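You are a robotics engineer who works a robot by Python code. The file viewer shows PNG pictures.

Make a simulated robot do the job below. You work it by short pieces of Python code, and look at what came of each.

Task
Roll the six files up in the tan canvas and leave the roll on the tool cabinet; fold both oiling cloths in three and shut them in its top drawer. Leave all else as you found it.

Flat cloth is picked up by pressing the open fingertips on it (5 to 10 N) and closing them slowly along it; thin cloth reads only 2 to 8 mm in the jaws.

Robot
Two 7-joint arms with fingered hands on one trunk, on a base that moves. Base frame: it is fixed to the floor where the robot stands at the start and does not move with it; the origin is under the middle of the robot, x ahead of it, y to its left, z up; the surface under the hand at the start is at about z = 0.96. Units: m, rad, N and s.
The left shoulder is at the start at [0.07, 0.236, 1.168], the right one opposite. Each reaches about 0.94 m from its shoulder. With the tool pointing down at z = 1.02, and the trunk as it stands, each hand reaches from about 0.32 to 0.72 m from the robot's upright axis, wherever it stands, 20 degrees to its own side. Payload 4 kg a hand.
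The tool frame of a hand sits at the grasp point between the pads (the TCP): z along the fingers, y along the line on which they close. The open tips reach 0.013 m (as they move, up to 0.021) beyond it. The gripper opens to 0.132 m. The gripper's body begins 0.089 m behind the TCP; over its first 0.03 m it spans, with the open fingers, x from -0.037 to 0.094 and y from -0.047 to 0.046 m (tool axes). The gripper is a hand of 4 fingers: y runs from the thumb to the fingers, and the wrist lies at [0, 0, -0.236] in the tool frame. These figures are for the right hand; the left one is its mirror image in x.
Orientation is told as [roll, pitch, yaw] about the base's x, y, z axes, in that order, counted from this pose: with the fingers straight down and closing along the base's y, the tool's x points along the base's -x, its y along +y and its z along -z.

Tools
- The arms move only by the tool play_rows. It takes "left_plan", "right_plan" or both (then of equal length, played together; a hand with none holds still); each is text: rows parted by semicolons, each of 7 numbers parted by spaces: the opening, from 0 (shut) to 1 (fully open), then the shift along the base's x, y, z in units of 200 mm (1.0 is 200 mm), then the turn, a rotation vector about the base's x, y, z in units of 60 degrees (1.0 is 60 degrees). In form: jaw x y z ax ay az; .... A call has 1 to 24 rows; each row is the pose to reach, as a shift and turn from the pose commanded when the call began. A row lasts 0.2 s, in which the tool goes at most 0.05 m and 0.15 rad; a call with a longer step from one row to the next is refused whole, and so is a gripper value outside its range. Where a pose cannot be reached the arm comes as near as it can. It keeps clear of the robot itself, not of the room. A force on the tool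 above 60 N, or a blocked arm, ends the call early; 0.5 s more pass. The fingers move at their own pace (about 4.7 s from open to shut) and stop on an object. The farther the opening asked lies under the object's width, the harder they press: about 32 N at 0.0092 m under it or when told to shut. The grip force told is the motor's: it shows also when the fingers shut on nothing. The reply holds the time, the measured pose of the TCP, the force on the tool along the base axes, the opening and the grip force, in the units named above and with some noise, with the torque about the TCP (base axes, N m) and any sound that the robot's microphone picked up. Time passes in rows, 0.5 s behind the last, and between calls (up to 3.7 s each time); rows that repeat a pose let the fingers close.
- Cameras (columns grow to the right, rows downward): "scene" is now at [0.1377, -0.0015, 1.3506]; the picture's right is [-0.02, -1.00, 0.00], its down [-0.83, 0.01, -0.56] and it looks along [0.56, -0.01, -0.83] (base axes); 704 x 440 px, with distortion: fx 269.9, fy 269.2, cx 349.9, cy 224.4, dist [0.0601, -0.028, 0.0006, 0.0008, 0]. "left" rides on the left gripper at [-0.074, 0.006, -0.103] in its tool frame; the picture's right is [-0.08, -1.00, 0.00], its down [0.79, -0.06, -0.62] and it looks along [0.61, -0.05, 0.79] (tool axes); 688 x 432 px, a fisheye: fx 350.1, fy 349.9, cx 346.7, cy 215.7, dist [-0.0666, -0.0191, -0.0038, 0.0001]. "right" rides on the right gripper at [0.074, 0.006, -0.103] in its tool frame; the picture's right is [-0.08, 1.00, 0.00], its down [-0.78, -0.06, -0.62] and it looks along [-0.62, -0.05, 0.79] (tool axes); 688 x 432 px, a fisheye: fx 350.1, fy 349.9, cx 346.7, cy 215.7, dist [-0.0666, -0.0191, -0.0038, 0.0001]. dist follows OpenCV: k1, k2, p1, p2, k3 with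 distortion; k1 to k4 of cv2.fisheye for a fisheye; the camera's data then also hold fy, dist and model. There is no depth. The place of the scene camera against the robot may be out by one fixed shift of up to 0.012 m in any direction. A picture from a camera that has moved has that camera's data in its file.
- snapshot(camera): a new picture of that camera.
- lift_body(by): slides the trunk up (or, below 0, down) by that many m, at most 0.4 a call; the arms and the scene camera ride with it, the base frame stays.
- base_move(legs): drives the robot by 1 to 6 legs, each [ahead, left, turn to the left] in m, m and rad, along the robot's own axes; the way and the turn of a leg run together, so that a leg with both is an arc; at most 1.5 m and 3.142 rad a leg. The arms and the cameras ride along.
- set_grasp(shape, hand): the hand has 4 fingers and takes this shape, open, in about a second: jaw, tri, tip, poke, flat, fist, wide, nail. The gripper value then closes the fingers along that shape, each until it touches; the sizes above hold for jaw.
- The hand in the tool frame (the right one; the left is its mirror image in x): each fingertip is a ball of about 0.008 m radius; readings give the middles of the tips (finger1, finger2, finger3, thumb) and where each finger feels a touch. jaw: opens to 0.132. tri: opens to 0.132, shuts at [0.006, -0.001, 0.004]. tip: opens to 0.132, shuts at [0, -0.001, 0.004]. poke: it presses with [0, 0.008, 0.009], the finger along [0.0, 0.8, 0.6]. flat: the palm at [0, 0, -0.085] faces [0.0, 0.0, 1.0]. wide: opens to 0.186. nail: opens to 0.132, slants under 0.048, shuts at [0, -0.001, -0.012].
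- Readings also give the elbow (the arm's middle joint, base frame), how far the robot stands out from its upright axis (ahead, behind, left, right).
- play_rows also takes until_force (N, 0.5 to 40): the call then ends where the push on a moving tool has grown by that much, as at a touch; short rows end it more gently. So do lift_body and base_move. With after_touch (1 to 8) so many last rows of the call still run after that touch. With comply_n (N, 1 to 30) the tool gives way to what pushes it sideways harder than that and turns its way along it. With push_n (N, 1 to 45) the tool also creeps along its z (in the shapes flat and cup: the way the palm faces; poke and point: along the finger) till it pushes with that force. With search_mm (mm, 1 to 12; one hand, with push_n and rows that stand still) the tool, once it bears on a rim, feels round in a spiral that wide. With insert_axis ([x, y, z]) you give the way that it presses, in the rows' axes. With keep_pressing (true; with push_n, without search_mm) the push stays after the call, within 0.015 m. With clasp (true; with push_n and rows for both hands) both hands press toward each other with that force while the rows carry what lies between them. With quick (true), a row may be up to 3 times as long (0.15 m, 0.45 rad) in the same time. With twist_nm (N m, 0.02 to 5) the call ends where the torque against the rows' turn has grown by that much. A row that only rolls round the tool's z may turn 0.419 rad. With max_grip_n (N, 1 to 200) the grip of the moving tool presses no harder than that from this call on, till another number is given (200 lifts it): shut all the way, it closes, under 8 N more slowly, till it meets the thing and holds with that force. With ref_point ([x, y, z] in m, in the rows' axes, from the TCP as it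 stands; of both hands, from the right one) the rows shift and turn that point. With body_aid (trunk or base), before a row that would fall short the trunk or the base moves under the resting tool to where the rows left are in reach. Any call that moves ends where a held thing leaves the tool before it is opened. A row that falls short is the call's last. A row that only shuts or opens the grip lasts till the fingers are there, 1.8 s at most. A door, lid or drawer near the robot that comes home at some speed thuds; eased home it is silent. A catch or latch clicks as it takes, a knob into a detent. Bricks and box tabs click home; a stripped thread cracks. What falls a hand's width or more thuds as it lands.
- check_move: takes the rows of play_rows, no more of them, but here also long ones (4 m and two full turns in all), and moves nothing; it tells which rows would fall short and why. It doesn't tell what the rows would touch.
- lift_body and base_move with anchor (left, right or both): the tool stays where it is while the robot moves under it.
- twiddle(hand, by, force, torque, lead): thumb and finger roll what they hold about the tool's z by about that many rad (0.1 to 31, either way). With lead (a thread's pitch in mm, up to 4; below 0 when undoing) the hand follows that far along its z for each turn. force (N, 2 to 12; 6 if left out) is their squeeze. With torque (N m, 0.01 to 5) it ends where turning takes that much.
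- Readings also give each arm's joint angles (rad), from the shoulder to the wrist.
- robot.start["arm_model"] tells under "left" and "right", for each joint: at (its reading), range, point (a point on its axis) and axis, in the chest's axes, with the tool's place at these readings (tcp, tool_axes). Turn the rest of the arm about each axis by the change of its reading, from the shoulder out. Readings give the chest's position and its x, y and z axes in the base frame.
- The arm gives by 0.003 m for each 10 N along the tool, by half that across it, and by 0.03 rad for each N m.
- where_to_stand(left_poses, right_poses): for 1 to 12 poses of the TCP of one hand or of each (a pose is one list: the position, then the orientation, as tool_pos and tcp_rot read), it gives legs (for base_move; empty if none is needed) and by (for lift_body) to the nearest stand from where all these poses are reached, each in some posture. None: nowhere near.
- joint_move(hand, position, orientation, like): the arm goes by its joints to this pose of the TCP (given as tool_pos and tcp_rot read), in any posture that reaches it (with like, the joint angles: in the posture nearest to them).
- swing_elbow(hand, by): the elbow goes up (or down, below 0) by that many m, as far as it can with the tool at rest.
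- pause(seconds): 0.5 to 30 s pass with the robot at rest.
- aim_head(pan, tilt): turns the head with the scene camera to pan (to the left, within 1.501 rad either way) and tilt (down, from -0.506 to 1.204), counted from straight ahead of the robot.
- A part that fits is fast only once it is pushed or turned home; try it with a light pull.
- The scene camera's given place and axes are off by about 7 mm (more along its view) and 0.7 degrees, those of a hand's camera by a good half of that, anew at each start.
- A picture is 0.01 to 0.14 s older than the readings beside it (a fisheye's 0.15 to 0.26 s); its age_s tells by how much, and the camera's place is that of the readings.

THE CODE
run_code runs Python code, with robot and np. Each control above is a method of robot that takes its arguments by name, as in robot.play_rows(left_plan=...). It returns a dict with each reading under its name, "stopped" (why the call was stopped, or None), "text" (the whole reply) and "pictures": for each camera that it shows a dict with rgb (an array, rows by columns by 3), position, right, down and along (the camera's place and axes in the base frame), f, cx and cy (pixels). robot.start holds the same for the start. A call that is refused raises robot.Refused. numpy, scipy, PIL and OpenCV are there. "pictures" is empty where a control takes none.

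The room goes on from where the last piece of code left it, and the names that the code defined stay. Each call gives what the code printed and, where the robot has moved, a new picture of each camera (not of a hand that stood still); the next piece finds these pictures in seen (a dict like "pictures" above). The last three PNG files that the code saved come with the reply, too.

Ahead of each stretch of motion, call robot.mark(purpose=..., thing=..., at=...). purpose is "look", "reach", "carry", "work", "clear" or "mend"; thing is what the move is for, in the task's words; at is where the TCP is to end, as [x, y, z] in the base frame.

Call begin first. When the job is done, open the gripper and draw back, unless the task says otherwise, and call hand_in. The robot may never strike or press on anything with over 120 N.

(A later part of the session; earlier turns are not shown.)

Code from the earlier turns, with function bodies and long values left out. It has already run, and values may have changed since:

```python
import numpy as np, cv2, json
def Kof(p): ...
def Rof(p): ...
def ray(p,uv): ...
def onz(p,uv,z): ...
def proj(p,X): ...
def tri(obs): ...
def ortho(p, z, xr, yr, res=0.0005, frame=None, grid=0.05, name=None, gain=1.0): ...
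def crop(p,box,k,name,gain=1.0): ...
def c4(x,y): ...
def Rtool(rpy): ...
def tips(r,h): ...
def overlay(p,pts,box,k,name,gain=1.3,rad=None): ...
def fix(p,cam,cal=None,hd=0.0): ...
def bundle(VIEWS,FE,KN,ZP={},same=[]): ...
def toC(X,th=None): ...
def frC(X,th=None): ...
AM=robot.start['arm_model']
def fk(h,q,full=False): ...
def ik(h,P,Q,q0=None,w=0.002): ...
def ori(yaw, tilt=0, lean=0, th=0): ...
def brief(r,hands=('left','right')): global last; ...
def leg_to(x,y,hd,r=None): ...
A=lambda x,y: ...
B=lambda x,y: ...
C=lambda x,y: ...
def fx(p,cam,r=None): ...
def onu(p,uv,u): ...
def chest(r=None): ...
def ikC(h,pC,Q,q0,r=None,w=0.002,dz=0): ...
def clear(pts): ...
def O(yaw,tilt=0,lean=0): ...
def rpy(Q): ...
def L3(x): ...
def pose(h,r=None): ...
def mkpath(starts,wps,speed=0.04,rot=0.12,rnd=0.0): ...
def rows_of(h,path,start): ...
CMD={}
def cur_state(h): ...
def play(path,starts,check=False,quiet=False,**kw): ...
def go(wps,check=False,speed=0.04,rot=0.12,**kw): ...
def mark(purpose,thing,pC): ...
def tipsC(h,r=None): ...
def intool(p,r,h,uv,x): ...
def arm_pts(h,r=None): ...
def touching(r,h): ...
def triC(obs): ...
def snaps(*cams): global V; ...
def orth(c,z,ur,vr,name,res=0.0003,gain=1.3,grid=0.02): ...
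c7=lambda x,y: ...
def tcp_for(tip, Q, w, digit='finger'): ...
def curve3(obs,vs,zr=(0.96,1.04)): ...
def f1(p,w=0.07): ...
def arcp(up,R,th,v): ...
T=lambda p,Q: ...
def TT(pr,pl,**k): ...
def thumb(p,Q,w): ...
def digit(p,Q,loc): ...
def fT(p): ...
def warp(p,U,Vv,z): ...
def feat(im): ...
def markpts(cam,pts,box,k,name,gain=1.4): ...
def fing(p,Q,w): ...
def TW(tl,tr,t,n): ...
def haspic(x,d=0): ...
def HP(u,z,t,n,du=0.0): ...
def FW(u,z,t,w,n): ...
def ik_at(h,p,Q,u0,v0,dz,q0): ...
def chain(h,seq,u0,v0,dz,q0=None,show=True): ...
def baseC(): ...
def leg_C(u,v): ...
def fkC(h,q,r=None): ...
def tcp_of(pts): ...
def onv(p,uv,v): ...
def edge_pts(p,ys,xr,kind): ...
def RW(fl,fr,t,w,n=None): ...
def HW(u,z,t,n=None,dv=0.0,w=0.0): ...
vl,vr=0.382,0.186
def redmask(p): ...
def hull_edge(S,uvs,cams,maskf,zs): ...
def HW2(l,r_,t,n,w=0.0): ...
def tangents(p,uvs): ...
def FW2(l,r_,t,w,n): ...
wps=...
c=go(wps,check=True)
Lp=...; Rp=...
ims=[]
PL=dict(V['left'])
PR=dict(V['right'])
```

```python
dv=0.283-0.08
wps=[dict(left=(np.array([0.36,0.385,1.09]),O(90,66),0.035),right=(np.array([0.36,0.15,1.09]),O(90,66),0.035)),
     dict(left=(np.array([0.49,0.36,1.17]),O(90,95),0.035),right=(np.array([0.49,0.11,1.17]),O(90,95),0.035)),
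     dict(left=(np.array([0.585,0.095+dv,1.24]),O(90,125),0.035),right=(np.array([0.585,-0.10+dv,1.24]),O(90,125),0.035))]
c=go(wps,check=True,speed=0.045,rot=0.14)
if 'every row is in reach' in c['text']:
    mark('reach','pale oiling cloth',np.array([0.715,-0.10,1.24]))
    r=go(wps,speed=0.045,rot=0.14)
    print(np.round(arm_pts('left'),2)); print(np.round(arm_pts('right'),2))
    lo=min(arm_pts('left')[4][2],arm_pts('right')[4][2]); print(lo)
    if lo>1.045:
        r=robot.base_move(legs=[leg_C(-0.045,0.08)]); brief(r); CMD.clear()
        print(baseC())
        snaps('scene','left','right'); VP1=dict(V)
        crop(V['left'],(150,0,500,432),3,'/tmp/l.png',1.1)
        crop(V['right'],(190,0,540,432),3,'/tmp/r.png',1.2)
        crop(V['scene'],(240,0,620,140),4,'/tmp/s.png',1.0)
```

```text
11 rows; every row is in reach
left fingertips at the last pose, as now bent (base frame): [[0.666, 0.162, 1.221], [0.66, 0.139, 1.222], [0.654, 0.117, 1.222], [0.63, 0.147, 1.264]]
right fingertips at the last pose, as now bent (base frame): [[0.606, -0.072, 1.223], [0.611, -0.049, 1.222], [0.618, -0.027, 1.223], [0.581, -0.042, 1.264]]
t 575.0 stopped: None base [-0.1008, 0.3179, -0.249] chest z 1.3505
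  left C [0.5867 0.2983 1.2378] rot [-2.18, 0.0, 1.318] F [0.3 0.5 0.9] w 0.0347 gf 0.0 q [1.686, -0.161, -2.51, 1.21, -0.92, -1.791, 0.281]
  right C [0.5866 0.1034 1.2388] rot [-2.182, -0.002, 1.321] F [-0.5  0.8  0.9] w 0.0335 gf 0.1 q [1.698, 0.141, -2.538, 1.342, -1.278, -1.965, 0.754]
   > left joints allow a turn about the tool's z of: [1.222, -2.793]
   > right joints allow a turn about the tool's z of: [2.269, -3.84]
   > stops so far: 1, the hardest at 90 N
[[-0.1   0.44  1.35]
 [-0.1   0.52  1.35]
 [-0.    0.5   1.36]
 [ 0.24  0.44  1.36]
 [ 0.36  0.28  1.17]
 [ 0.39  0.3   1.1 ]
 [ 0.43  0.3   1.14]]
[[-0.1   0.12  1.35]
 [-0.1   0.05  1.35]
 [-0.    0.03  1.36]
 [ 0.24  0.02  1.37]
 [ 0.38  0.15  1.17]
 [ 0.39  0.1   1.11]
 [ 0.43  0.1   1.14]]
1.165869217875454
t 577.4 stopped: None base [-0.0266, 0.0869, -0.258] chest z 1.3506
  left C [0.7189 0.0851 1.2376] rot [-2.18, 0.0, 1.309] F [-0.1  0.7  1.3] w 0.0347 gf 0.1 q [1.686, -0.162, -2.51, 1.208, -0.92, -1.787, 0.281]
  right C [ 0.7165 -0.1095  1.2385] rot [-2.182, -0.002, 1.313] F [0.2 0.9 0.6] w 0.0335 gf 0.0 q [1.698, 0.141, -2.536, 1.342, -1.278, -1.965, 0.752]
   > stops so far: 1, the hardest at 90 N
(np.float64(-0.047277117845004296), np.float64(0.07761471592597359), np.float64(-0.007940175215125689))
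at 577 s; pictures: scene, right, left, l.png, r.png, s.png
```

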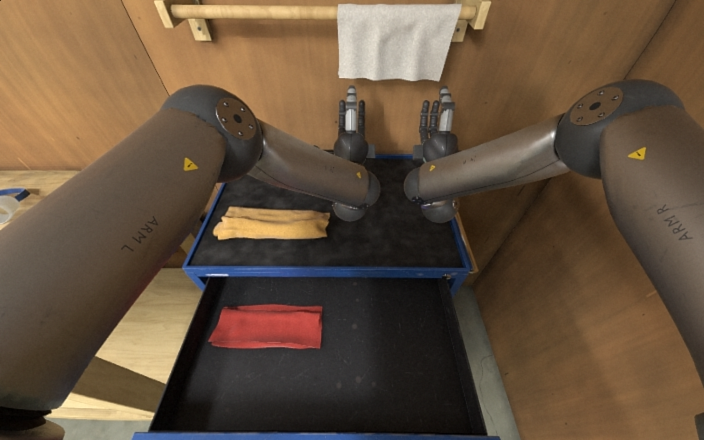

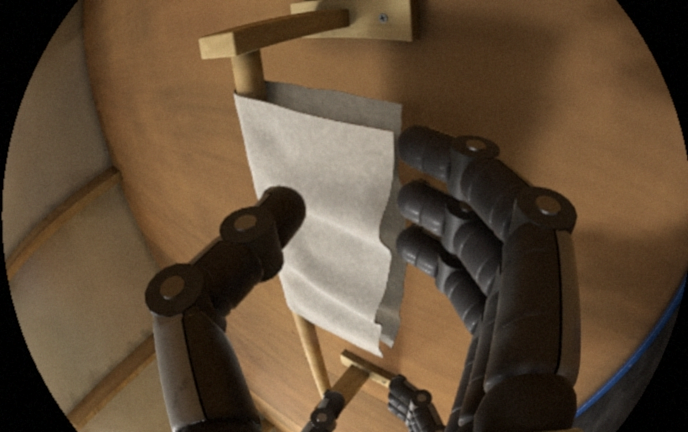

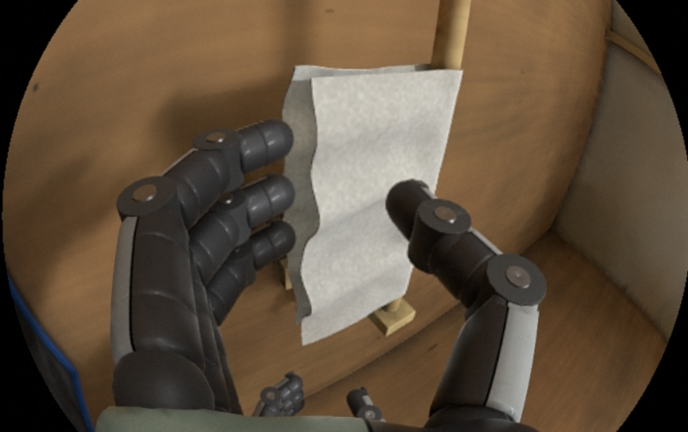

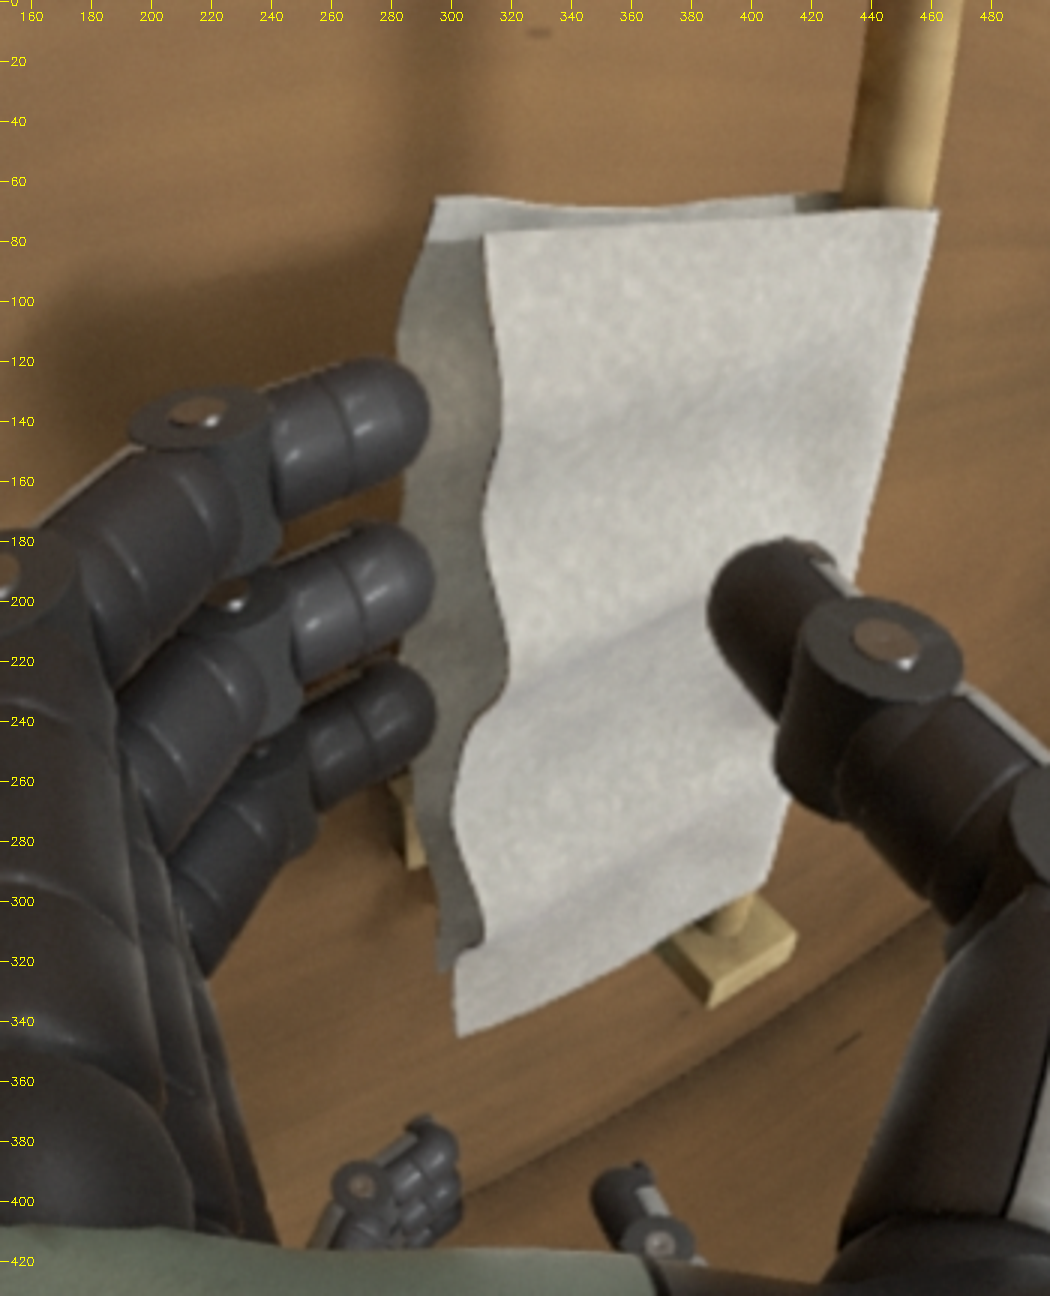

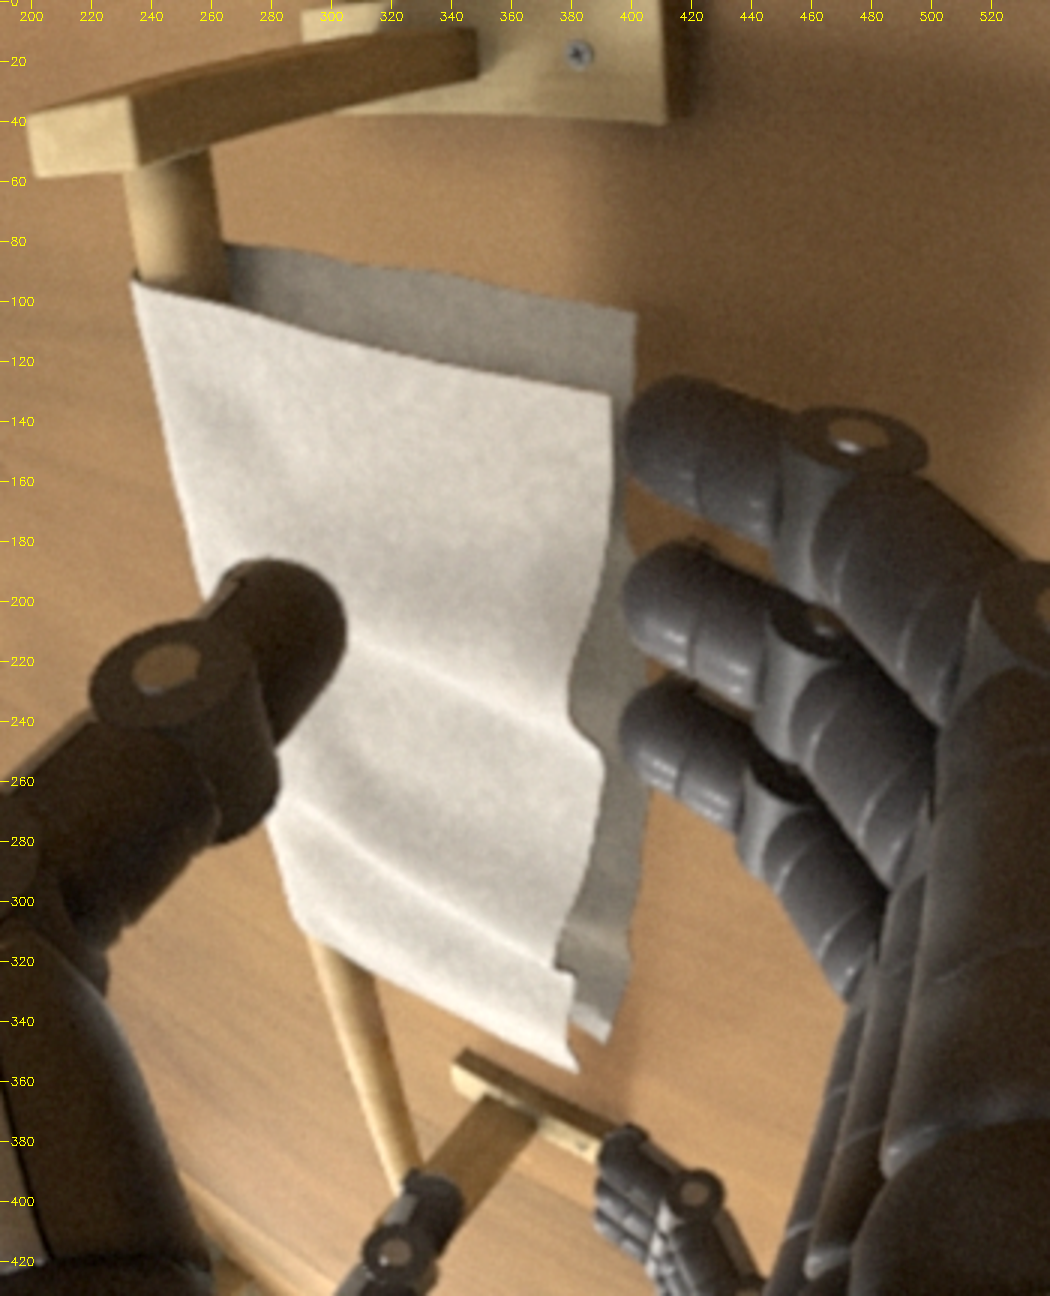

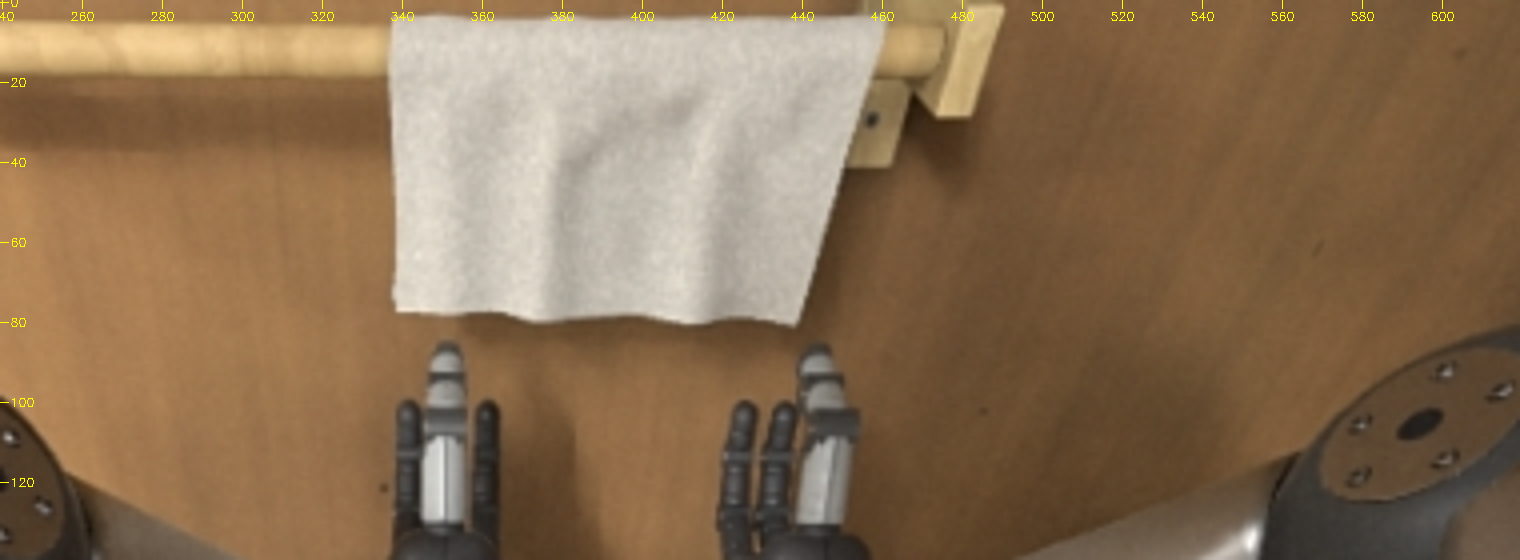

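```python
print('FL', triC([(VP1['scene'],(338.5,77.5)),(VP1['left'],(311,77.5)),(VP1['right'],(382.5,357.5))]))
print('FL lr', triC([(VP1['left'],(311,77.5)),(VP1['right'],(382.5,357.5))]))
print('FR', triC([(VP1['scene'],(438.5,81)),(VP1['left'],(302.5,345)),(VP1['right'],(393,131.5))]))
print('FR lr', triC([(VP1['left'],(302.5,345)),(VP1['right'],(393,131.5))]))
print('BL', triC([(VP1['left'],(295,65.5)),(VP1['right'],(392,347.5))]))
print('BR', triC([(VP1['left'],(296.5,323)),(VP1['right'],(401.5,104))]))
print(pose('left'),pose('right'))
print(tipsC('left'),tipsC('right'))
```

```text
FL (array([0.7807, 0.115 , 1.2601]), [0.0034, 0.0026, 0.0026])
FL lr (array([0.7784, 0.1144, 1.2575]), [0.0012, 0.0012])
FR (array([ 0.7777, -0.1174,  1.2538]), [0.0032, 0.0022, 0.0021])
FR lr (array([ 0.7761, -0.1161,  1.2517]), [0.0006, 0.0006])
BL (array([0.7944, 0.1173, 1.2566]), [0.0009, 0.0009])
BR (array([ 0.8032, -0.1211,  1.2608]), [0.0005, 0.0005])
(array([0.7189, 0.0851, 1.2376]), array([[-0.2588,  0.5527,  0.7922],
       [-0.9659, -0.1481, -0.2123],
       [ 0.    , -0.8201,  0.5722]])) (array([ 0.7165, -0.1095,  1.2385]), array([[-0.2549,  0.5553,  0.7916],
       [-0.967 , -0.1447, -0.2099],
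       [-0.002 , -0.819 ,  0.5739]]))
[[0.7386 0.1079 1.2191]
 [0.7381 0.0849 1.22  ]
 [0.7373 0.0614 1.2201]
 [0.7067 0.0854 1.2625]] [[ 0.7352 -0.1325  1.2206]
 [ 0.7349 -0.11    1.221 ]
 [ 0.736  -0.0864  1.2214]
 [ 0.7042 -0.1098  1.2631]]
at 577 s; pictures: none, as the robot has not moved
```

```python
snaps()
crop(V['left'],(220,20,460,400),3,'a.png',1.3)
crop(V['right'],(260,40,500,420),3,'b.png',1.3)
crop(V['scene'],(290,0,490,140),5,'c.png',1.3)
print(last['left_joint angles'],last['right_joint angles'],toC(last['left_elbow']),toC(last['right_elbow']))
for t in (125,130):
    print('tilt',t)
    r=go([RW((0.786,0.097,1.243),(0.789,-0.100,1.240),t,0.035,n=4),RW((0.787,0.097,1.276),(0.79,-0.100,1.272),t,0.035,n=3)],check=True)
    print(r['text'] if isinstance(r,dict) else r)
```

```text
[1.686, -0.162, -2.51, 1.208, -0.92, -1.787, 0.281] [1.698, 0.141, -2.536, 1.342, -1.278, -1.965, 0.752] [0.3661 0.2359 1.3651] [ 0.3701 -0.1924  1.369 ]
tilt 125
7 rows; left hand would fall short: row 2, 3, 4, 5, 6, 7 (row 2: joint 3 at its end (1 is at the shoulder); short by 0.011 m and 0.0 rad; another posture of the arm reaches the last pose; with body_aid the robot looks for a place from which the rows are in reach)
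right hand would fall short: row 2, 3, 4, 5, 6, 7 (row 2: joint 3, 5 at its end (1 is at the shoulder); short by 0.012 m and 0.0 rad; another posture of the arm reaches the last pose; with body_aid the robot looks for a place from which the rows are in reach)
left fingertips at the last pose, as now bent (base frame): [[0.792, -0.078, 1.277], [0.786, -0.1, 1.278], [0.78, -0.122, 1.278], [0.756, -0.092, 1.32]]
right fingertips at the last pose, as now bent (base frame): [[0.735, -0.314, 1.275], [0.74, -0.291, 1.274], [0.746, -0.269, 1.274], [0.71, -0.284, 1.316]]
left hand would fall short: row 2, 3, 4, 5, 6, 7 (row 2: joint 3 at its end (1 is at the shoulder); short by 0.011 m and 0.0 rad; another posture of the arm reaches the last pose; with body_aid the robot looks for a place from which the rows are in reach)
right hand would fall short: row 2, 3, 4, 5, 6, 7 (row 2: joint 3, 5 at its end (1 is at the shoulder); short by 0.012 m and 0.0 rad; another posture of the arm reaches the last pose; with body_aid the robot looks for a place from which the rows are in reach)
left fingertips at the last pose, as now bent (base frame): [[0.792, -0.078, 1.277], [0.786, -0.1, 1.278], [0.78, -0.122, 1.278], [0.756, -0.092, 1.32]]
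right fingertips at the last pose, as now bent (base frame): [[0.735, -0.314, 1.275], [0.74, -0.291, 1.274], [0.746, -0.269, 1.274], [0.71, -0.284, 1.316]]
tilt 130
7 rows; left hand would fall short: row 2, 3, 4, 5, 6, 7 (row 2: joint 3 at its end (1 is at the shoulder); short by 0.012 m and 0.017 rad; another posture of the arm reaches the last pose; with body_aid the robot looks for a place from which the rows are in reach)
right hand would fall short: row 2, 3, 4, 5, 6, 7 (row 2: joint 3, 5 at its end (1 is at the shoulder); short by 0.009 m and 0.017 rad; another posture of the arm reaches the last pose; with body_aid the robot looks for a place from which the rows are in reach)
left fingertips at the last pose, as now bent (base frame): [[0.792, -0.078, 1.277], [0.785, -0.1, 1.278], [0.78, -0.122, 1.278], [0.752, -0.092, 1.317]]
right fingertips at the last pose, as now bent (base frame): [[0.735, -0.314, 1.275], [0.74, -0.291, 1.274], [0.746, -0.269, 1.275], [0.707, -0.283, 1.313]]
left hand would fall short: row 2, 3, 4, 5, 6, 7 (row 2: joint 3 at its end (1 is at the shoulder); short by 0.012 m and 0.017 rad; another posture of the arm reaches the last pose; with body_aid the robot looks for a place from which the rows are in reach)
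right hand would fall short: row 2, 3, 4, 5, 6, 7 (row 2: joint 3, 5 at its end (1 is at the shoulder); short by 0.009 m and 0.017 rad; another posture of the arm reaches the last pose; with body_aid the robot looks for a place from which the rows are in reach)
left fingertips at the last pose, as now bent (base frame): [[0.792, -0.078, 1.277], [0.785, -0.1, 1.278], [0.78, -0.122, 1.278], [0.752, -0.092, 1.317]]
right fingertips at the last pose, as now bent (base frame): [[0.735, -0.314, 1.275], [0.74, -0.291, 1.274], [0.746, -0.269, 1.275], [0.707, -0.283, 1.313]]
at 577 s; pictures: scene, a.png, b.png, c.png
```

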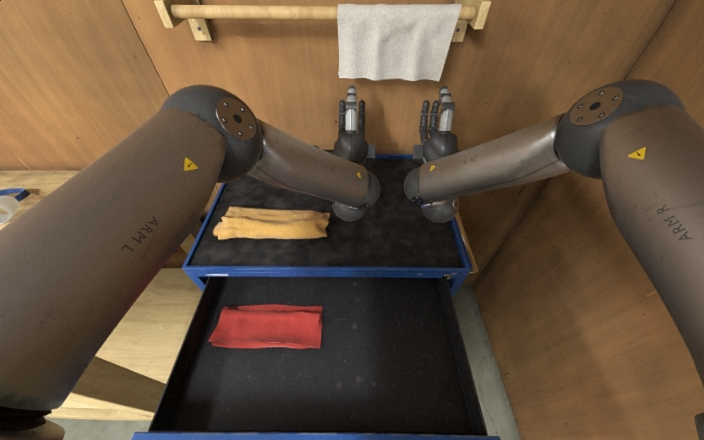

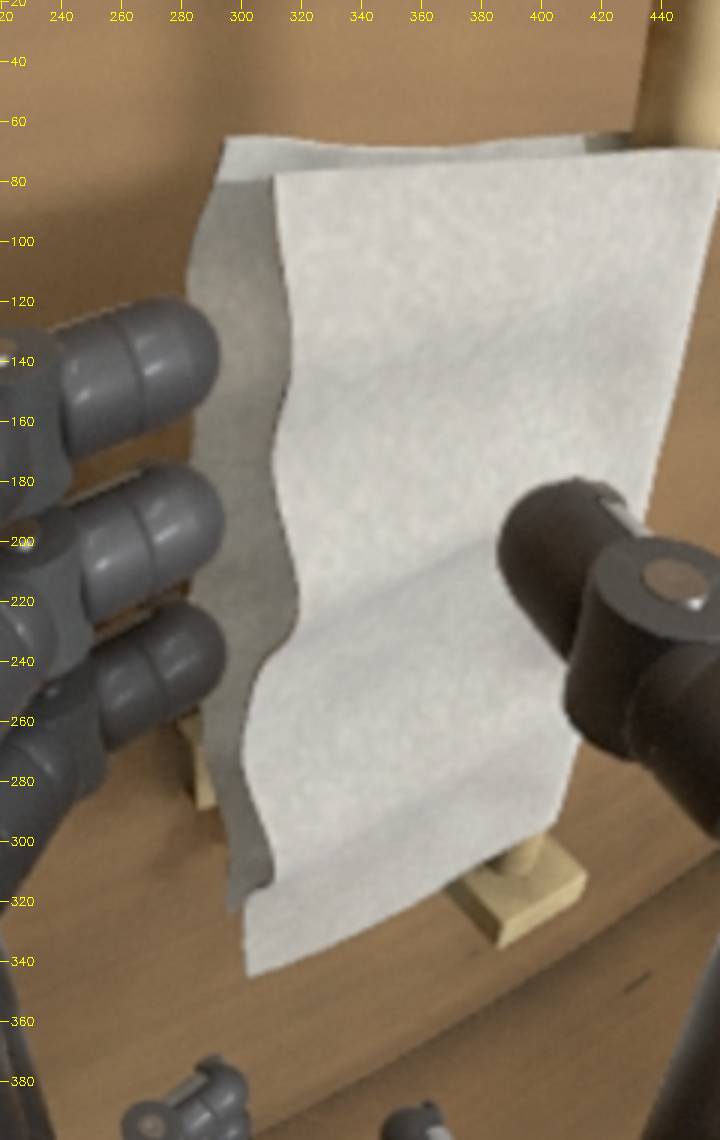

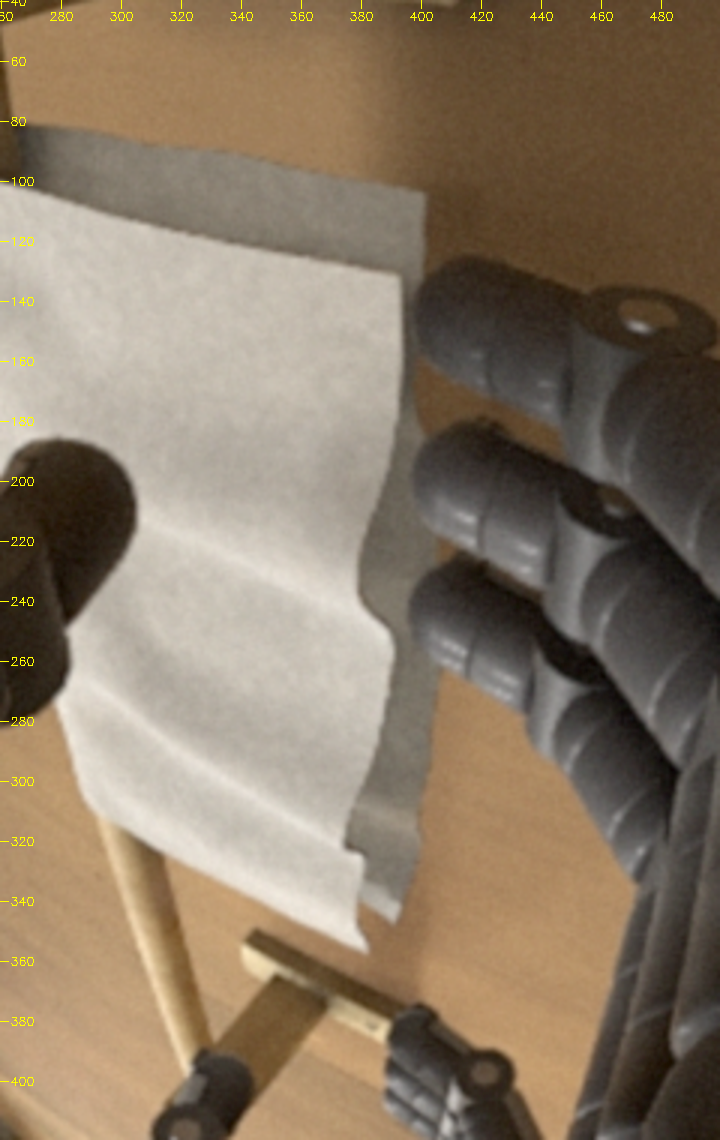

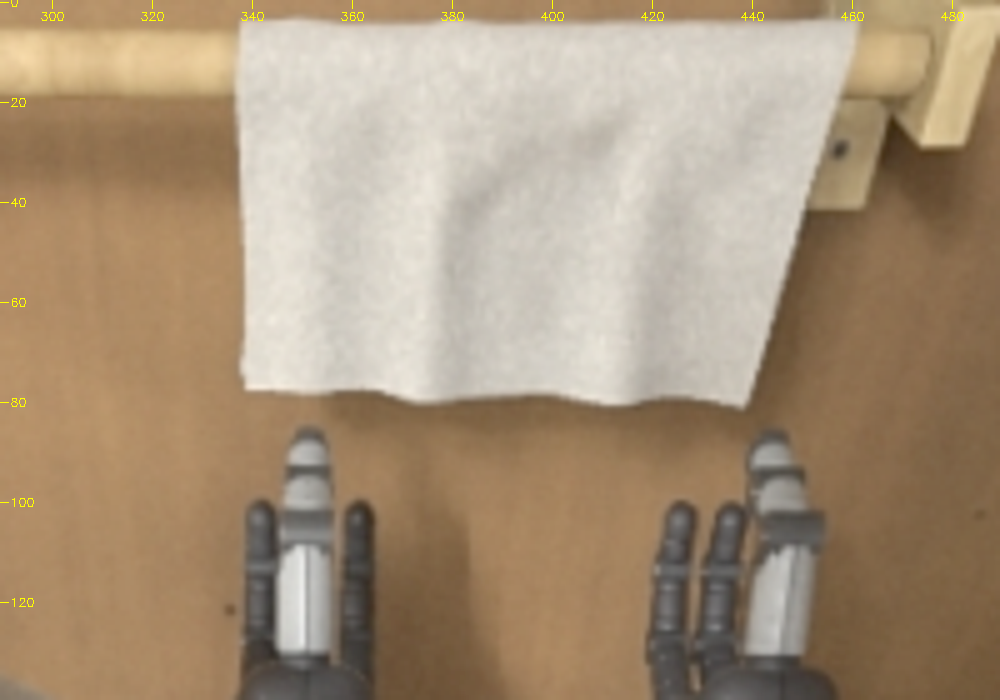

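```python
am=robot.start['arm_model']
for h in ('left','right'):
    print(h,[j['range'] for j in am[h]['joints']] if 'joints' in am[h] else am[h].keys())
print(last['chest position'],last['chest axes'],last.get('trunk travel left (down, up)'))
print(arm_pts('left'));print(arm_pts('right'))
```

```text
left dict_keys(['at', 'range', 'point', 'axis', 'slides', 'tcp', 'tool_axes'])
right dict_keys(['at', 'range', 'point', 'axis', 'slides', 'tcp', 'tool_axes'])
[-0.0185, 0.0829, 1.3506] [[0.9672, -0.2541, -0.0049], [0.2541, 0.9672, 0.0011], [0.0045, -0.0023, 1.0]] [-0.83, 0.11]
[[0.0287 0.2376 1.351 ]
 [0.0292 0.3109 1.351 ]
 [0.1312 0.2933 1.3627]
 [0.3691 0.2342 1.3644]
 [0.4935 0.0666 1.1747]
 [0.5223 0.0876 1.1049]
 [0.5673 0.0872 1.1365]]
[[ 0.0265 -0.0869  1.3506]
 [ 0.0259 -0.1602  1.3505]
 [ 0.1282 -0.1756  1.3634]
 [ 0.3726 -0.1937  1.3683]
 [ 0.5145 -0.0579  1.1661]
 [ 0.52   -0.1074  1.1053]
 [ 0.5649 -0.1079  1.1371]]
at 577 s; pictures: none, as the robot has not moved
```

```python
for h in ('left','right'): print(h,np.array(am[h]['range']).round(2).tolist())
from scipy.optimize import least_squares
def ik_elb(h,pC,Q,q0,ez,dz=0):
    c,Ax=chest(last); c=c+[0,0,dz]
    pt=Ax.T@(frC(pC)-c); Qt=Ax.T@Q
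    from scipy.spatial.transform import Rotation as Rot_
    def res(q):
        p,Rm,pts=fk(h,q,True)
        el=(pts@Ax.T+c)[3,2]
        return np.r_[p-pt,0.3*Rot_.from_matrix(Rm@Qt.T).as_rotvec(),0.3*(el-ez)]
    s=least_squares(res,q0)
    pts=toC(fk(h,s.x,True)[2]@Ax.T+c)
    return s.x,np.linalg.norm(s.fun),pts
for h in ('left','right'):
    q=np.array(last[h+'_joint angles']); p,Q=pose(h)
    for ez in np.arange(1.36,0.98,-0.04):
        q,e,pts=ik_elb(h,p,Q,q,ez)
        print(h,round(ez,2),'e %.4f'%e,q.round(2),pts[3].round(2),pts[4].round(2))
```

```text
left [[-1.15, 2.97], [-0.4, 2.57], [-2.57, 2.57], [0.03, 2.51], [-1.47, 1.47], [-2.01, 2.01], [-3.0, 3.0]]
right [[-1.15, 2.97], [-0.4, 2.57], [-2.57, 2.57], [0.03, 2.51], [-1.47, 1.47], [-2.01, 2.01], [-3.0, 3.0]]
left 1.36 e 0.0000 [ 1.67 -0.18 -2.52  1.18 -0.95 -1.77  0.32] [0.37 0.23 1.36] [0.5  0.06 1.17]
left 1.32 e 0.0000 [ 1.55 -0.26 -2.49  0.93 -1.52 -1.76  0.85] [0.36 0.2  1.32] [0.51 0.03 1.15]
left 1.28 e 0.0000 [ 1.4  -0.74 -3.71  0.94 -1.51 -0.67  1.46] [0.29 0.09 1.28] [0.47 0.04 1.07]
left 1.24 e 0.0000 [ 1.15 -0.87 -4.35  1.03 -1.33 -0.26  1.65] [0.25 0.06 1.24] [0.46 0.07 1.06]
left 1.2 e 0.0000 [ 0.88 -0.89 -4.9   1.11 -1.14  0.01  1.82] [0.22 0.06 1.2 ] [0.46 0.09 1.06]
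left 1.16 e 0.0000 [ 0.65 -0.83 -5.38  1.19 -0.91  0.21  2.02] [0.2  0.07 1.16] [0.46 0.1  1.06]
left 1.12 e 0.0000 [ 0.48 -0.71 -5.79  1.26 -0.62  0.36  2.25] [0.18 0.1  1.12] [0.46 0.11 1.07]
left 1.08 e 0.0000 [ 0.39 -0.51 -6.22  1.3  -0.2   0.46  2.58] [0.17 0.14 1.08] [0.45 0.11 1.09]
left 1.04 e 0.0058 [ 0.43 -0.24 -6.67  1.3   0.37  0.43  3.  ] [0.19 0.22 1.06] [0.45 0.09 1.09]
left 1.0 e 0.0176 [ 0.42 -0.23 -6.67  1.31  0.36  0.42  3.  ] [0.19 0.22 1.06] [0.45 0.1  1.09]
right 1.36 e 0.0000 [ 1.67  0.13 -2.52  1.3  -1.35 -1.97  0.82] [ 0.37 -0.19  1.36] [ 0.52 -0.06  1.16]
right 1.32 e 0.0000 [ 1.54  0.2  -2.27  1.17 -1.69 -2.17  1.01] [ 0.37 -0.21  1.32] [ 0.54 -0.05  1.16]
right 1.28 e 0.0000 [ 1.4   0.26 -1.96  1.06 -1.9  -2.44  1.05] [ 0.36 -0.23  1.28] [ 0.56 -0.06  1.16]
right 1.24 e 0.0000 [ 1.25  0.29 -1.6   0.97 -2.07 -2.75  1.  ] [ 0.35 -0.23  1.24] [ 0.57 -0.08  1.16]
right 1.2 e 0.0000 [ 1.08  0.26 -1.18  0.86 -2.25 -3.1   0.89] [ 0.33 -0.22  1.2 ] [ 0.59 -0.11  1.15]
right 1.16 e 0.0029 [ 0.95  0.09 -0.55  0.63 -2.58 -3.64  0.57] [ 0.32 -0.18  1.17] [ 0.6  -0.13  1.12]
right 1.12 e 0.0133 [ 0.91  0.07 -0.45  0.67 -2.66 -3.66  0.46] [ 0.32 -0.17  1.16] [ 0.59 -0.13  1.12]
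right 1.08 e 0.0239 [ 0.88  0.05 -0.36  0.71 -2.75 -3.67  0.35] [ 0.31 -0.17  1.15] [ 0.59 -0.12  1.11]
right 1.04 e 0.0345 [ 0.85  0.02 -0.28  0.76 -2.83 -3.67  0.25] [ 0.31 -0.16  1.14] [ 0.58 -0.12  1.11]
right 1.0 e 0.0453 [ 0.82 -0.   -0.21  0.8  -2.9  -3.66  0.17] [ 0.3  -0.15  1.14] [ 0.58 -0.12  1.12]
at 577 s; pictures: none, as the robot has not moved
```

```python
rng=np.random.default_rng(0)
def allsol(h,p,Q,n=60,dz=0):
    lo,hi=np.array(AM[h]['range']).T
    out=[]
    for i in range(n):
        q,e,er,pts=ikC(h,p,Q,rng.uniform(lo,hi),dz=dz,w=0.0005)
        if e<0.001 and er<0.01:
            out.append((q,pts))
    return out
for h,vv in (('left',0.097),('right',-0.1)):
    Q=O(90,128); p=tcp_for(np.array([0.787,vv,1.276]),Q,0.035)
    S=allsol(h,p,Q)
    S.sort(key=lambda s:s[1][3][2])
    lo,hi=np.array(AM[h]['range']).T
    print(h,p)
    for q,pts in S[::2]:
        print('  ',q.round(2),'elb',pts[3].round(2),'J5',pts[4].round(2),'margin %.2f'%min((q-lo).min(),(hi-q).min()))
```

```text
left [0.7674 0.097  1.293 ]
   [ 0.62 -0.28 -0.27  1.14  0.29  0.46  2.98] elb [0.24 0.21 1.1 ] J5 [0.5  0.1  1.13] margin 0.02
   [ 0.62 -0.28 -0.27  1.14  0.29  0.46  2.98] elb [0.24 0.21 1.1 ] J5 [0.5  0.1  1.13] margin 0.02
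   [ 0.62 -0.28 -0.27  1.14  0.29  0.46  2.98] elb [0.24 0.21 1.1 ] J5 [0.5  0.1  1.13] margin 0.02
   [ 0.59 -0.38 -0.06  1.15  0.04  0.49  2.77] elb [0.23 0.18 1.1 ] J5 [0.51 0.11 1.13] margin 0.02
   [ 0.59 -0.38 -0.06  1.15  0.04  0.49  2.77] elb [0.23 0.18 1.1 ] J5 [0.51 0.11 1.13] margin 0.02
   [ 0.59 -0.38 -0.06  1.15  0.04  0.49  2.77] elb [0.23 0.18 1.1 ] J5 [0.51 0.11 1.13] margin 0.02
   [ 0.71 -0.13 -0.6   1.08  0.66  0.36 -2.98] elb [0.27 0.25 1.11] J5 [0.51 0.09 1.12] margin 0.02
   [ 0.71 -0.13 -0.6   1.08  0.66  0.36 -2.98] elb [0.27 0.25 1.11] J5 [0.51 0.09 1.12] margin 0.02
   [ 0.73 -0.11 -0.67  1.06  0.73  0.33 -2.92] elb [0.28 0.25 1.11] J5 [0.51 0.09 1.12] margin 0.08
   [ 0.77 -0.08 -0.76  1.04  0.81  0.28 -2.84] elb [0.28 0.26 1.12] J5 [0.51 0.09 1.12] margin 0.16
   [ 0.78 -0.07 -0.8   1.02  0.85  0.26 -2.81] elb [0.29 0.26 1.12] J5 [0.51 0.09 1.12] margin 0.19
   [ 0.98  0.02 -1.27  0.9   1.15 -0.06 -2.48] elb [0.32 0.29 1.16] J5 [0.52 0.1  1.1 ] margin 0.32
   [ 1.04  0.04 -1.45  0.86  1.22 -0.2  -2.38] elb [0.33 0.29 1.18] J5 [0.53 0.11 1.09] margin 0.24
   [ 1.1   0.04 -1.6   0.83  1.27 -0.33 -2.3 ] elb [0.34 0.29 1.19] J5 [0.53 0.12 1.09] margin 0.19
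   [ 1.2   0.04 -1.86  0.78  1.33 -0.55 -2.18] elb [0.35 0.29 1.22] J5 [0.54 0.13 1.09] margin 0.13
   [ 1.46 -0.04 -2.55  0.78  1.34 -1.19 -1.8 ] elb [0.37 0.28 1.28] J5 [0.57 0.17 1.12] margin 0.02
right [ 0.7674 -0.1     1.293 ]
   [ 0.54 -0.15  0.02  1.33 -0.05  0.36  2.98] elb [ 0.23 -0.11  1.07] J5 [ 0.51 -0.1   1.12] margin 0.02
   [ 0.54 -0.15  0.02  1.33 -0.05  0.36  2.98] elb [ 0.23 -0.11  1.07] J5 [ 0.51 -0.1   1.12] margin 0.02
   [ 0.58  0.07 -0.34  1.31  0.36  0.33 -2.98] elb [ 0.24 -0.17  1.08] J5 [ 0.51 -0.1   1.12] margin 0.02
   [ 0.59  0.08 -0.36  1.31  0.38  0.32 -2.96] elb [ 0.24 -0.18  1.08] J5 [ 0.51 -0.1   1.12] margin 0.04
   [ 0.6   0.11 -0.42  1.3   0.44  0.31 -2.91] elb [ 0.24 -0.19  1.08] J5 [ 0.51 -0.09  1.12] margin 0.09
   [ 0.56 -0.29  0.26  1.32 -0.31  0.34  2.78] elb [ 0.23 -0.07  1.08] J5 [ 0.51 -0.11  1.12] margin 0.11
   [ 0.61 -0.38  0.44  1.3  -0.49  0.29  2.63] elb [ 0.24 -0.04  1.1 ] J5 [ 0.51 -0.11  1.12] margin 0.02
   [ 0.61 -0.38  0.44  1.3  -0.49  0.29  2.63] elb [ 0.24 -0.04  1.1 ] J5 [ 0.51 -0.11  1.12] margin 0.02
   [ 0.61 -0.38  0.44  1.3  -0.49  0.29  2.63] elb [ 0.24 -0.04  1.1 ] J5 [ 0.51 -0.11  1.12] margin 0.02
   [ 0.7   0.24 -0.71  1.26  0.71  0.21 -2.69] elb [ 0.26 -0.23  1.1 ] J5 [ 0.51 -0.09  1.11] margin 0.31
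   [ 0.71  0.25 -0.74  1.26  0.74  0.2  -2.67] elb [ 0.26 -0.23  1.11] J5 [ 0.51 -0.09  1.11] margin 0.33
   [ 0.74  0.28 -0.81  1.24  0.8   0.16 -2.62] elb [ 0.27 -0.24  1.11] J5 [ 0.51 -0.09  1.11] margin 0.38
   [ 0.83  0.34 -1.02  1.2   0.94  0.06 -2.49] elb [ 0.28 -0.25  1.14] J5 [ 0.52 -0.1   1.1 ] margin 0.51
   [ 0.9   0.37 -1.17  1.18  1.03 -0.02 -2.41] elb [ 0.29 -0.26  1.15] J5 [ 0.52 -0.1   1.1 ] margin 0.43
   [ 0.99  0.4  -1.36  1.14  1.13 -0.13 -2.31] elb [ 0.31 -0.27  1.17] J5 [ 0.52 -0.11  1.09] margin 0.33
   [ 1.01  0.4  -1.39  1.14  1.15 -0.15 -2.3 ] elb [ 0.31 -0.27  1.18] J5 [ 0.52 -0.11  1.09] margin 0.32
   [ 1.11  0.41 -1.61  1.1   1.24 -0.29 -2.2 ] elb [ 0.32 -0.27  1.2 ] J5 [ 0.53 -0.12  1.09] margin 0.22
   [ 1.16  0.41 -1.7   1.09  1.28 -0.36 -2.16] elb [ 0.33 -0.27  1.21] J5 [ 0.53 -0.12  1.09] margin 0.19
   [ 1.18  0.4  -1.75  1.08  1.3  -0.39 -2.14] elb [ 0.33 -0.27  1.22] J5 [ 0.53 -0.13  1.09] margin 0.17
at 577 s; pictures: none, as the robot has not moved
```

```python
for dz in (0.1,0.0,-0.05,-0.1,-0.15):
  for t in (110,115,120,125,130):
    s=''
    for h,vv in (('left',0.097),('right',-0.1)):
        q=np.array(last[h+'_joint angles']); p0,Q0=pose(h)
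        Q=O(90,t); p=tcp_for(np.array([0.788,vv,1.275]),Q,0.035)
        for f in np.linspace(0.2,1,5):
            q,e,er,pts=ikC(h,p0*(1-f)+p*f,O(90,125*(1-f)+t*f),q,dz=dz*f)
        s+=' | %s e %.3f %.3f %s el %.2f'%(h[0],e,er,q.round(2),pts[3][2])
    print(dz,t,s)
```

```text
0.1 110  | l e 0.004 0.061 [ 1.74 -0.1  -2.55  1.22 -0.35 -1.44 -0.26] el 1.48 | r e 0.020 0.199 [ 1.76  0.05 -2.55  1.34 -0.88 -1.53  0.3 ] el 1.49
0.1 115  | l e 0.008 0.090 [ 1.68 -0.16 -2.55  1.14 -0.55 -1.5  -0.06] el 1.46 | r e 0.029 0.161 [ 1.65  0.01 -2.55  1.2  -1.24 -1.66  0.69] el 1.45
0.1 120  | l e 0.012 0.113 [ 1.63 -0.19 -2.55  1.05 -0.68 -1.56  0.07] el 1.44 | r e 0.033 0.111 [ 1.56 -0.01 -2.55  1.07 -1.45 -1.78  0.93] el 1.42
0.1 125  | l e 0.018 0.134 [ 1.57 -0.22 -2.55  0.97 -0.77 -1.62  0.16] el 1.42 | r e 0.032 0.093 [ 1.51 -0.02 -2.55  0.97 -1.45 -1.84  0.96] el 1.40
0.1 130  | l e 0.025 0.153 [ 1.52 -0.24 -2.55  0.9  -0.84 -1.68  0.24] el 1.41 | r e 0.033 0.083 [ 1.46 -0.03 -2.55  0.88 -1.45 -1.9   0.99] el 1.39
0.0 110  | l e 0.000 0.000 [ 1.96 -0.07 -2.55  1.37 -0.43 -1.36 -0.18] el 1.46 | r e 0.000 0.001 [ 1.8   0.41 -2.55  1.44  1.04 -1.09 -1.58] el 1.40
0.0 115  | l e 0.002 0.027 [ 1.91 -0.1  -2.55  1.32 -0.47 -1.44 -0.14] el 1.44 | r e 0.019 0.167 [ 1.92  0.06 -2.55  1.41 -1.02 -1.55  0.44] el 1.44
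0.0 120  | l e 0.005 0.049 [ 1.85 -0.15 -2.55  1.22 -0.67 -1.51  0.05] el 1.42 | r e 0.025 0.115 [ 1.78  0.02 -2.55  1.24 -1.45 -1.7   0.89] el 1.40
0.0 125  | l e 0.008 0.066 [ 1.79 -0.19 -2.55  1.13 -0.81 -1.58  0.19] el 1.40 | r e 0.022 0.090 [ 1.73  0.02 -2.55  1.16 -1.45 -1.78  0.92] el 1.38
0.0 130  | l e 0.012 0.081 [ 1.72 -0.21 -2.55  1.03 -0.9  -1.65  0.29] el 1.38 | r e 0.020 0.071 [ 1.67  0.01 -2.55  1.05 -1.45 -1.85  0.95] el 1.36
-0.05 110  | l e 0.000 0.000 [ 2.08 -0.11 -2.55  1.39 -0.65 -1.27  0.04] el 1.44 | r e 0.000 0.001 [ 1.93  0.43 -2.55  1.53  0.87 -1.1  -1.46] el 1.39
-0.05 115  | l e 0.000 0.002 [ 2.02 -0.06 -2.55  1.38 -0.39 -1.4  -0.21] el 1.43 | r e 0.014 0.175 [ 2.06  0.12 -2.55  1.51 -0.72 -1.45  0.11] el 1.44
-0.05 120  | l e 0.002 0.028 [ 1.97 -0.11 -2.55  1.3  -0.57 -1.47 -0.04] el 1.41 | r e 0.021 0.146 [ 1.94  0.04 -2.55  1.37 -1.23 -1.6   0.65] el 1.40
-0.05 125  | l e 0.005 0.047 [ 1.9  -0.16 -2.55  1.21 -0.74 -1.54  0.13] el 1.39 | r e 0.022 0.102 [ 1.84  0.03 -2.55  1.24 -1.45 -1.73  0.9 ] el 1.37
-0.05 130  | l e 0.008 0.062 [ 1.84 -0.19 -2.55  1.11 -0.87 -1.61  0.25] el 1.36 | r e 0.019 0.078 [ 1.78  0.02 -2.55  1.14 -1.45 -1.81  0.93] el 1.35
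-0.1 110  | l e 0.000 0.000 [ 2.18 -0.11 -2.55  1.41 -0.68 -1.18  0.08] el 1.43 | r e 0.000 0.000 [ 1.96  0.53 -2.38  1.58  0.73 -1.04 -1.51] el 1.35
-0.1 115  | l e 0.000 0.000 [ 2.13 -0.1  -2.55  1.39 -0.62 -1.3   0.02] el 1.41 | r e 0.000 0.001 [ 1.97  0.43 -2.55  1.51  0.94 -1.1  -1.51] el 1.35
-0.1 120  | l e 0.001 0.009 [ 2.08 -0.07 -2.55  1.37 -0.4  -1.42 -0.21] el 1.39 | r e 0.016 0.171 [ 2.1   0.09 -2.55  1.48 -0.86 -1.49  0.26] el 1.40
-0.1 125  | l e 0.003 0.034 [ 2.02 -0.13 -2.55  1.28 -0.62 -1.49  0.01] el 1.38 | r e 0.024 0.122 [ 1.94  0.03 -2.55  1.29 -1.45 -1.67  0.88] el 1.35
-0.1 130  | l e 0.006 0.051 [ 1.95 -0.17 -2.55  1.19 -0.78 -1.56  0.16] el 1.35 | r e 0.021 0.095 [ 1.89  0.02 -2.55  1.21 -1.45 -1.75  0.91] el 1.34
-0.15 110  | l e 0.000 0.000 [ 2.28 -0.11 -2.55  1.42 -0.66 -1.09  0.06] el 1.40 | r e 0.000 0.000 [ 2.07  0.55 -2.34  1.6   0.52 -1.02 -1.37] el 1.33
-0.15 115  | l e 0.000 0.000 [ 2.23 -0.1  -2.55  1.4  -0.64 -1.21  0.04] el 1.39 | r e 0.000 0.001 [ 2.11  0.44 -2.55  1.56  0.71 -1.1  -1.33] el 1.34
-0.15 120  | l e 0.000 0.000 [ 2.18 -0.08 -2.55  1.38 -0.52 -1.33 -0.08] el 1.38 | r e 0.000 0.001 [ 2.02  0.41 -2.55  1.47  0.98 -1.09 -1.54] el 1.32
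-0.15 125  | l e 0.001 0.020 [ 2.12 -0.08 -2.55  1.34 -0.41 -1.43 -0.2 ] el 1.36 | r e 0.017 0.173 [ 2.14  0.08 -2.55  1.45 -0.91 -1.51  0.32] el 1.37
-0.15 130  | l e 0.004 0.044 [ 2.07 -0.14 -2.55  1.25 -0.63 -1.5   0.01] el 1.34 | r e 0.025 0.121 [ 1.99  0.02 -2.55  1.26 -1.45 -1.68  0.89] el 1.32
at 577 s; pictures: none, as the robot has not moved
```

```python
c_,Ax_=chest(last)
def fkC(h,q):
    p,Rm,pts=fk(h,q,True)
    return toC(Ax_@p+c_),Ax_@Rm,toC(pts@Ax_.T+c_)
for h,like in (('left',[0.9,0.0,-1.1,1.2,1.0,0.0,-2.55]),('right',[0.8,0.33,-1.0,1.35,0.94,0.06,-2.49])):
    q0=np.array(last[h+'_joint angles']); p0,Q0=pose(h)
    q1,e,er,pts=ikC(h,p0,O(90,125),np.array(like))
    print(h,q1.round(2),e,er)
    for f in np.linspace(0,1,9):
        p,Rm,pts=fkC(h,q0*(1-f)+q1*f)
        print('   ',round(f,2),p.round(3),'z-axis',toC(Rm[:,2]).round(2),'elbow',pts[3].round(2),'J6',pts[5].round(2))
for h in ('left','right'):
    q=np.array(last[h+'_joint angles']); p0,Q0=pose(h)
    for t in (120,115,110,105,100,95,90,85):
        q,e,er,pts=ikC(h,p0,O(90,t),q)
        print(h,t,'e %.3f %.3f'%(e,er),q.round(2),pts[3].round(2))
```

```text
left [ 0.77  0.04 -1.15  1.11  1.13  0.04 -2.68] 1.940327133316139e-06 2.2554568042715267e-05
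    0.0 [0.716 0.086 1.241] z-axis [ 0.82 -0.01  0.58] elbow [0.37 0.23 1.36] J6 [0.52 0.09 1.1 ]
    0.12 [0.723 0.062 1.138] z-axis [0.96 0.13 0.24] elbow [0.37 0.24 1.33] J6 [0.5  0.03 1.08]
    0.25 [0.709 0.003 1.053] z-axis [ 0.99  0.07 -0.1 ] elbow [0.37 0.24 1.29] J6 [ 0.47 -0.01  1.08]
    0.38 [ 0.688 -0.075  1.013] z-axis [ 0.94 -0.12 -0.31] elbow [0.36 0.25 1.26] J6 [ 0.46 -0.05  1.09]
    0.5 [ 0.676 -0.142  1.028] z-axis [ 0.88 -0.35 -0.32] elbow [0.35 0.26 1.23] J6 [ 0.47 -0.06  1.11]
    0.62 [ 0.684 -0.168  1.084] z-axis [ 0.86 -0.49 -0.16] elbow [0.34 0.27 1.19] J6 [ 0.48 -0.05  1.12]
    0.75 [ 0.707 -0.135  1.154] z-axis [ 0.87 -0.47  0.11] elbow [0.32 0.27 1.16] J6 [ 0.5  -0.02  1.13]
    0.88 [ 0.726 -0.043  1.21 ] z-axis [ 0.88 -0.29  0.37] elbow [0.3  0.28 1.14] J6 [0.52 0.02 1.12]
    1.0 [0.719 0.085 1.238] z-axis [ 0.82 -0.    0.57] elbow [0.28 0.3  1.11] J6 [0.53 0.09 1.1 ]
right [ 0.67  0.44 -1.03  1.4   1.    0.04 -2.56] 3.485669413244356e-06 1.7036544374937795e-05
    0.0 [ 0.713 -0.109  1.242] z-axis [ 0.82 -0.01  0.58] elbow [ 0.37 -0.19  1.37] J6 [ 0.52 -0.11  1.11]
    0.12 [ 0.718 -0.12   1.133] z-axis [ 0.91 -0.3   0.29] elbow [ 0.37 -0.2   1.33] J6 [ 0.5  -0.05  1.06]
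    0.25 [ 0.708 -0.083  1.023] z-axis [ 0.93 -0.36 -0.11] elbow [ 0.37 -0.21  1.29] J6 [0.49 0.   1.05]
    0.38 [ 0.693 -0.005  0.952] z-axis [ 0.89 -0.2  -0.42] elbow [ 0.35 -0.22  1.25] J6 [0.48 0.04 1.05]
    0.5 [0.69  0.079 0.944] z-axis [ 0.85  0.08 -0.52] elbow [ 0.34 -0.23  1.22] J6 [0.49 0.06 1.07]
    0.62 [0.707 0.128 0.996] z-axis [ 0.87  0.32 -0.38] elbow [ 0.32 -0.24  1.18] J6 [0.5  0.05 1.09]
    0.75 [0.734 0.11  1.082] z-axis [ 0.92  0.39 -0.08] elbow [ 0.3  -0.26  1.15] J6 [0.52 0.02 1.1 ]
    0.88 [0.746 0.022 1.171] z-axis [0.93 0.26 0.27] elbow [ 0.27 -0.27  1.13] J6 [ 0.53 -0.04  1.11]
    1.0 [ 0.717 -0.11   1.239] z-axis [ 0.82 -0.    0.57] elbow [ 0.24 -0.28  1.11] J6 [ 0.52 -0.11  1.1 ]
left 120 e 0.000 0.000 [ 1.72 -0.14 -2.47  1.27 -0.95 -1.71  0.27] [0.37 0.24 1.38]
left 115 e 0.000 0.000 [ 1.77 -0.12 -2.44  1.35 -0.98 -1.64  0.27] [0.37 0.25 1.39]
left 110 e 0.000 0.000 [ 1.82 -0.1  -2.41  1.41 -1.   -1.56  0.26] [0.37 0.25 1.41]
left 105 e 0.000 0.000 [ 1.87 -0.09 -2.4   1.47 -1.   -1.46  0.26] [0.36 0.26 1.43]
left 100 e 0.000 0.000 [ 1.92 -0.08 -2.39  1.52 -0.99 -1.35  0.24] [0.36 0.26 1.45]
left 95 e 0.000 0.000 [ 1.98 -0.07 -2.38  1.57 -0.97 -1.24  0.22] [0.35 0.26 1.47]
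left 90 e 0.000 0.000 [ 2.03 -0.05 -2.37  1.6  -0.93 -1.13  0.18] [0.35 0.27 1.48]
left 85 e 0.000 0.000 [ 2.07 -0.03 -2.36  1.62 -0.9  -1.01  0.14] [0.34 0.28 1.5 ]
right 120 e 0.000 0.000 [ 1.73  0.13 -2.55  1.38 -1.42 -1.89  0.88] [ 0.37 -0.19  1.38]
right 115 e 0.003 0.020 [ 1.78  0.13 -2.55  1.46 -1.45 -1.8   0.88] [ 0.37 -0.19  1.4 ]
right 110 e 0.007 0.048 [ 1.83  0.13 -2.55  1.54 -1.45 -1.71  0.86] [ 0.37 -0.19  1.41]
right 105 e 0.011 0.080 [ 1.87  0.12 -2.55  1.6  -1.45 -1.62  0.85] [ 0.36 -0.19  1.43]
right 100 e 0.012 0.118 [ 1.99  0.16 -2.55  1.73 -1.05 -1.47  0.43] [ 0.35 -0.2   1.47]
right 95 e 0.000 0.002 [ 1.9   0.56 -2.55  1.8   0.8  -1.14 -1.5 ] [ 0.32 -0.33  1.42]
right 90 e 0.000 0.000 [ 1.88  0.67 -2.37  1.85  0.5  -1.1  -1.41] [ 0.3  -0.36  1.41]
right 85 e 0.000 0.000 [ 1.84  0.74 -2.18  1.88  0.17 -1.06 -1.29] [ 0.29 -0.38  1.4 ]
at 577 s; pictures: none, as the robot has not moved
```

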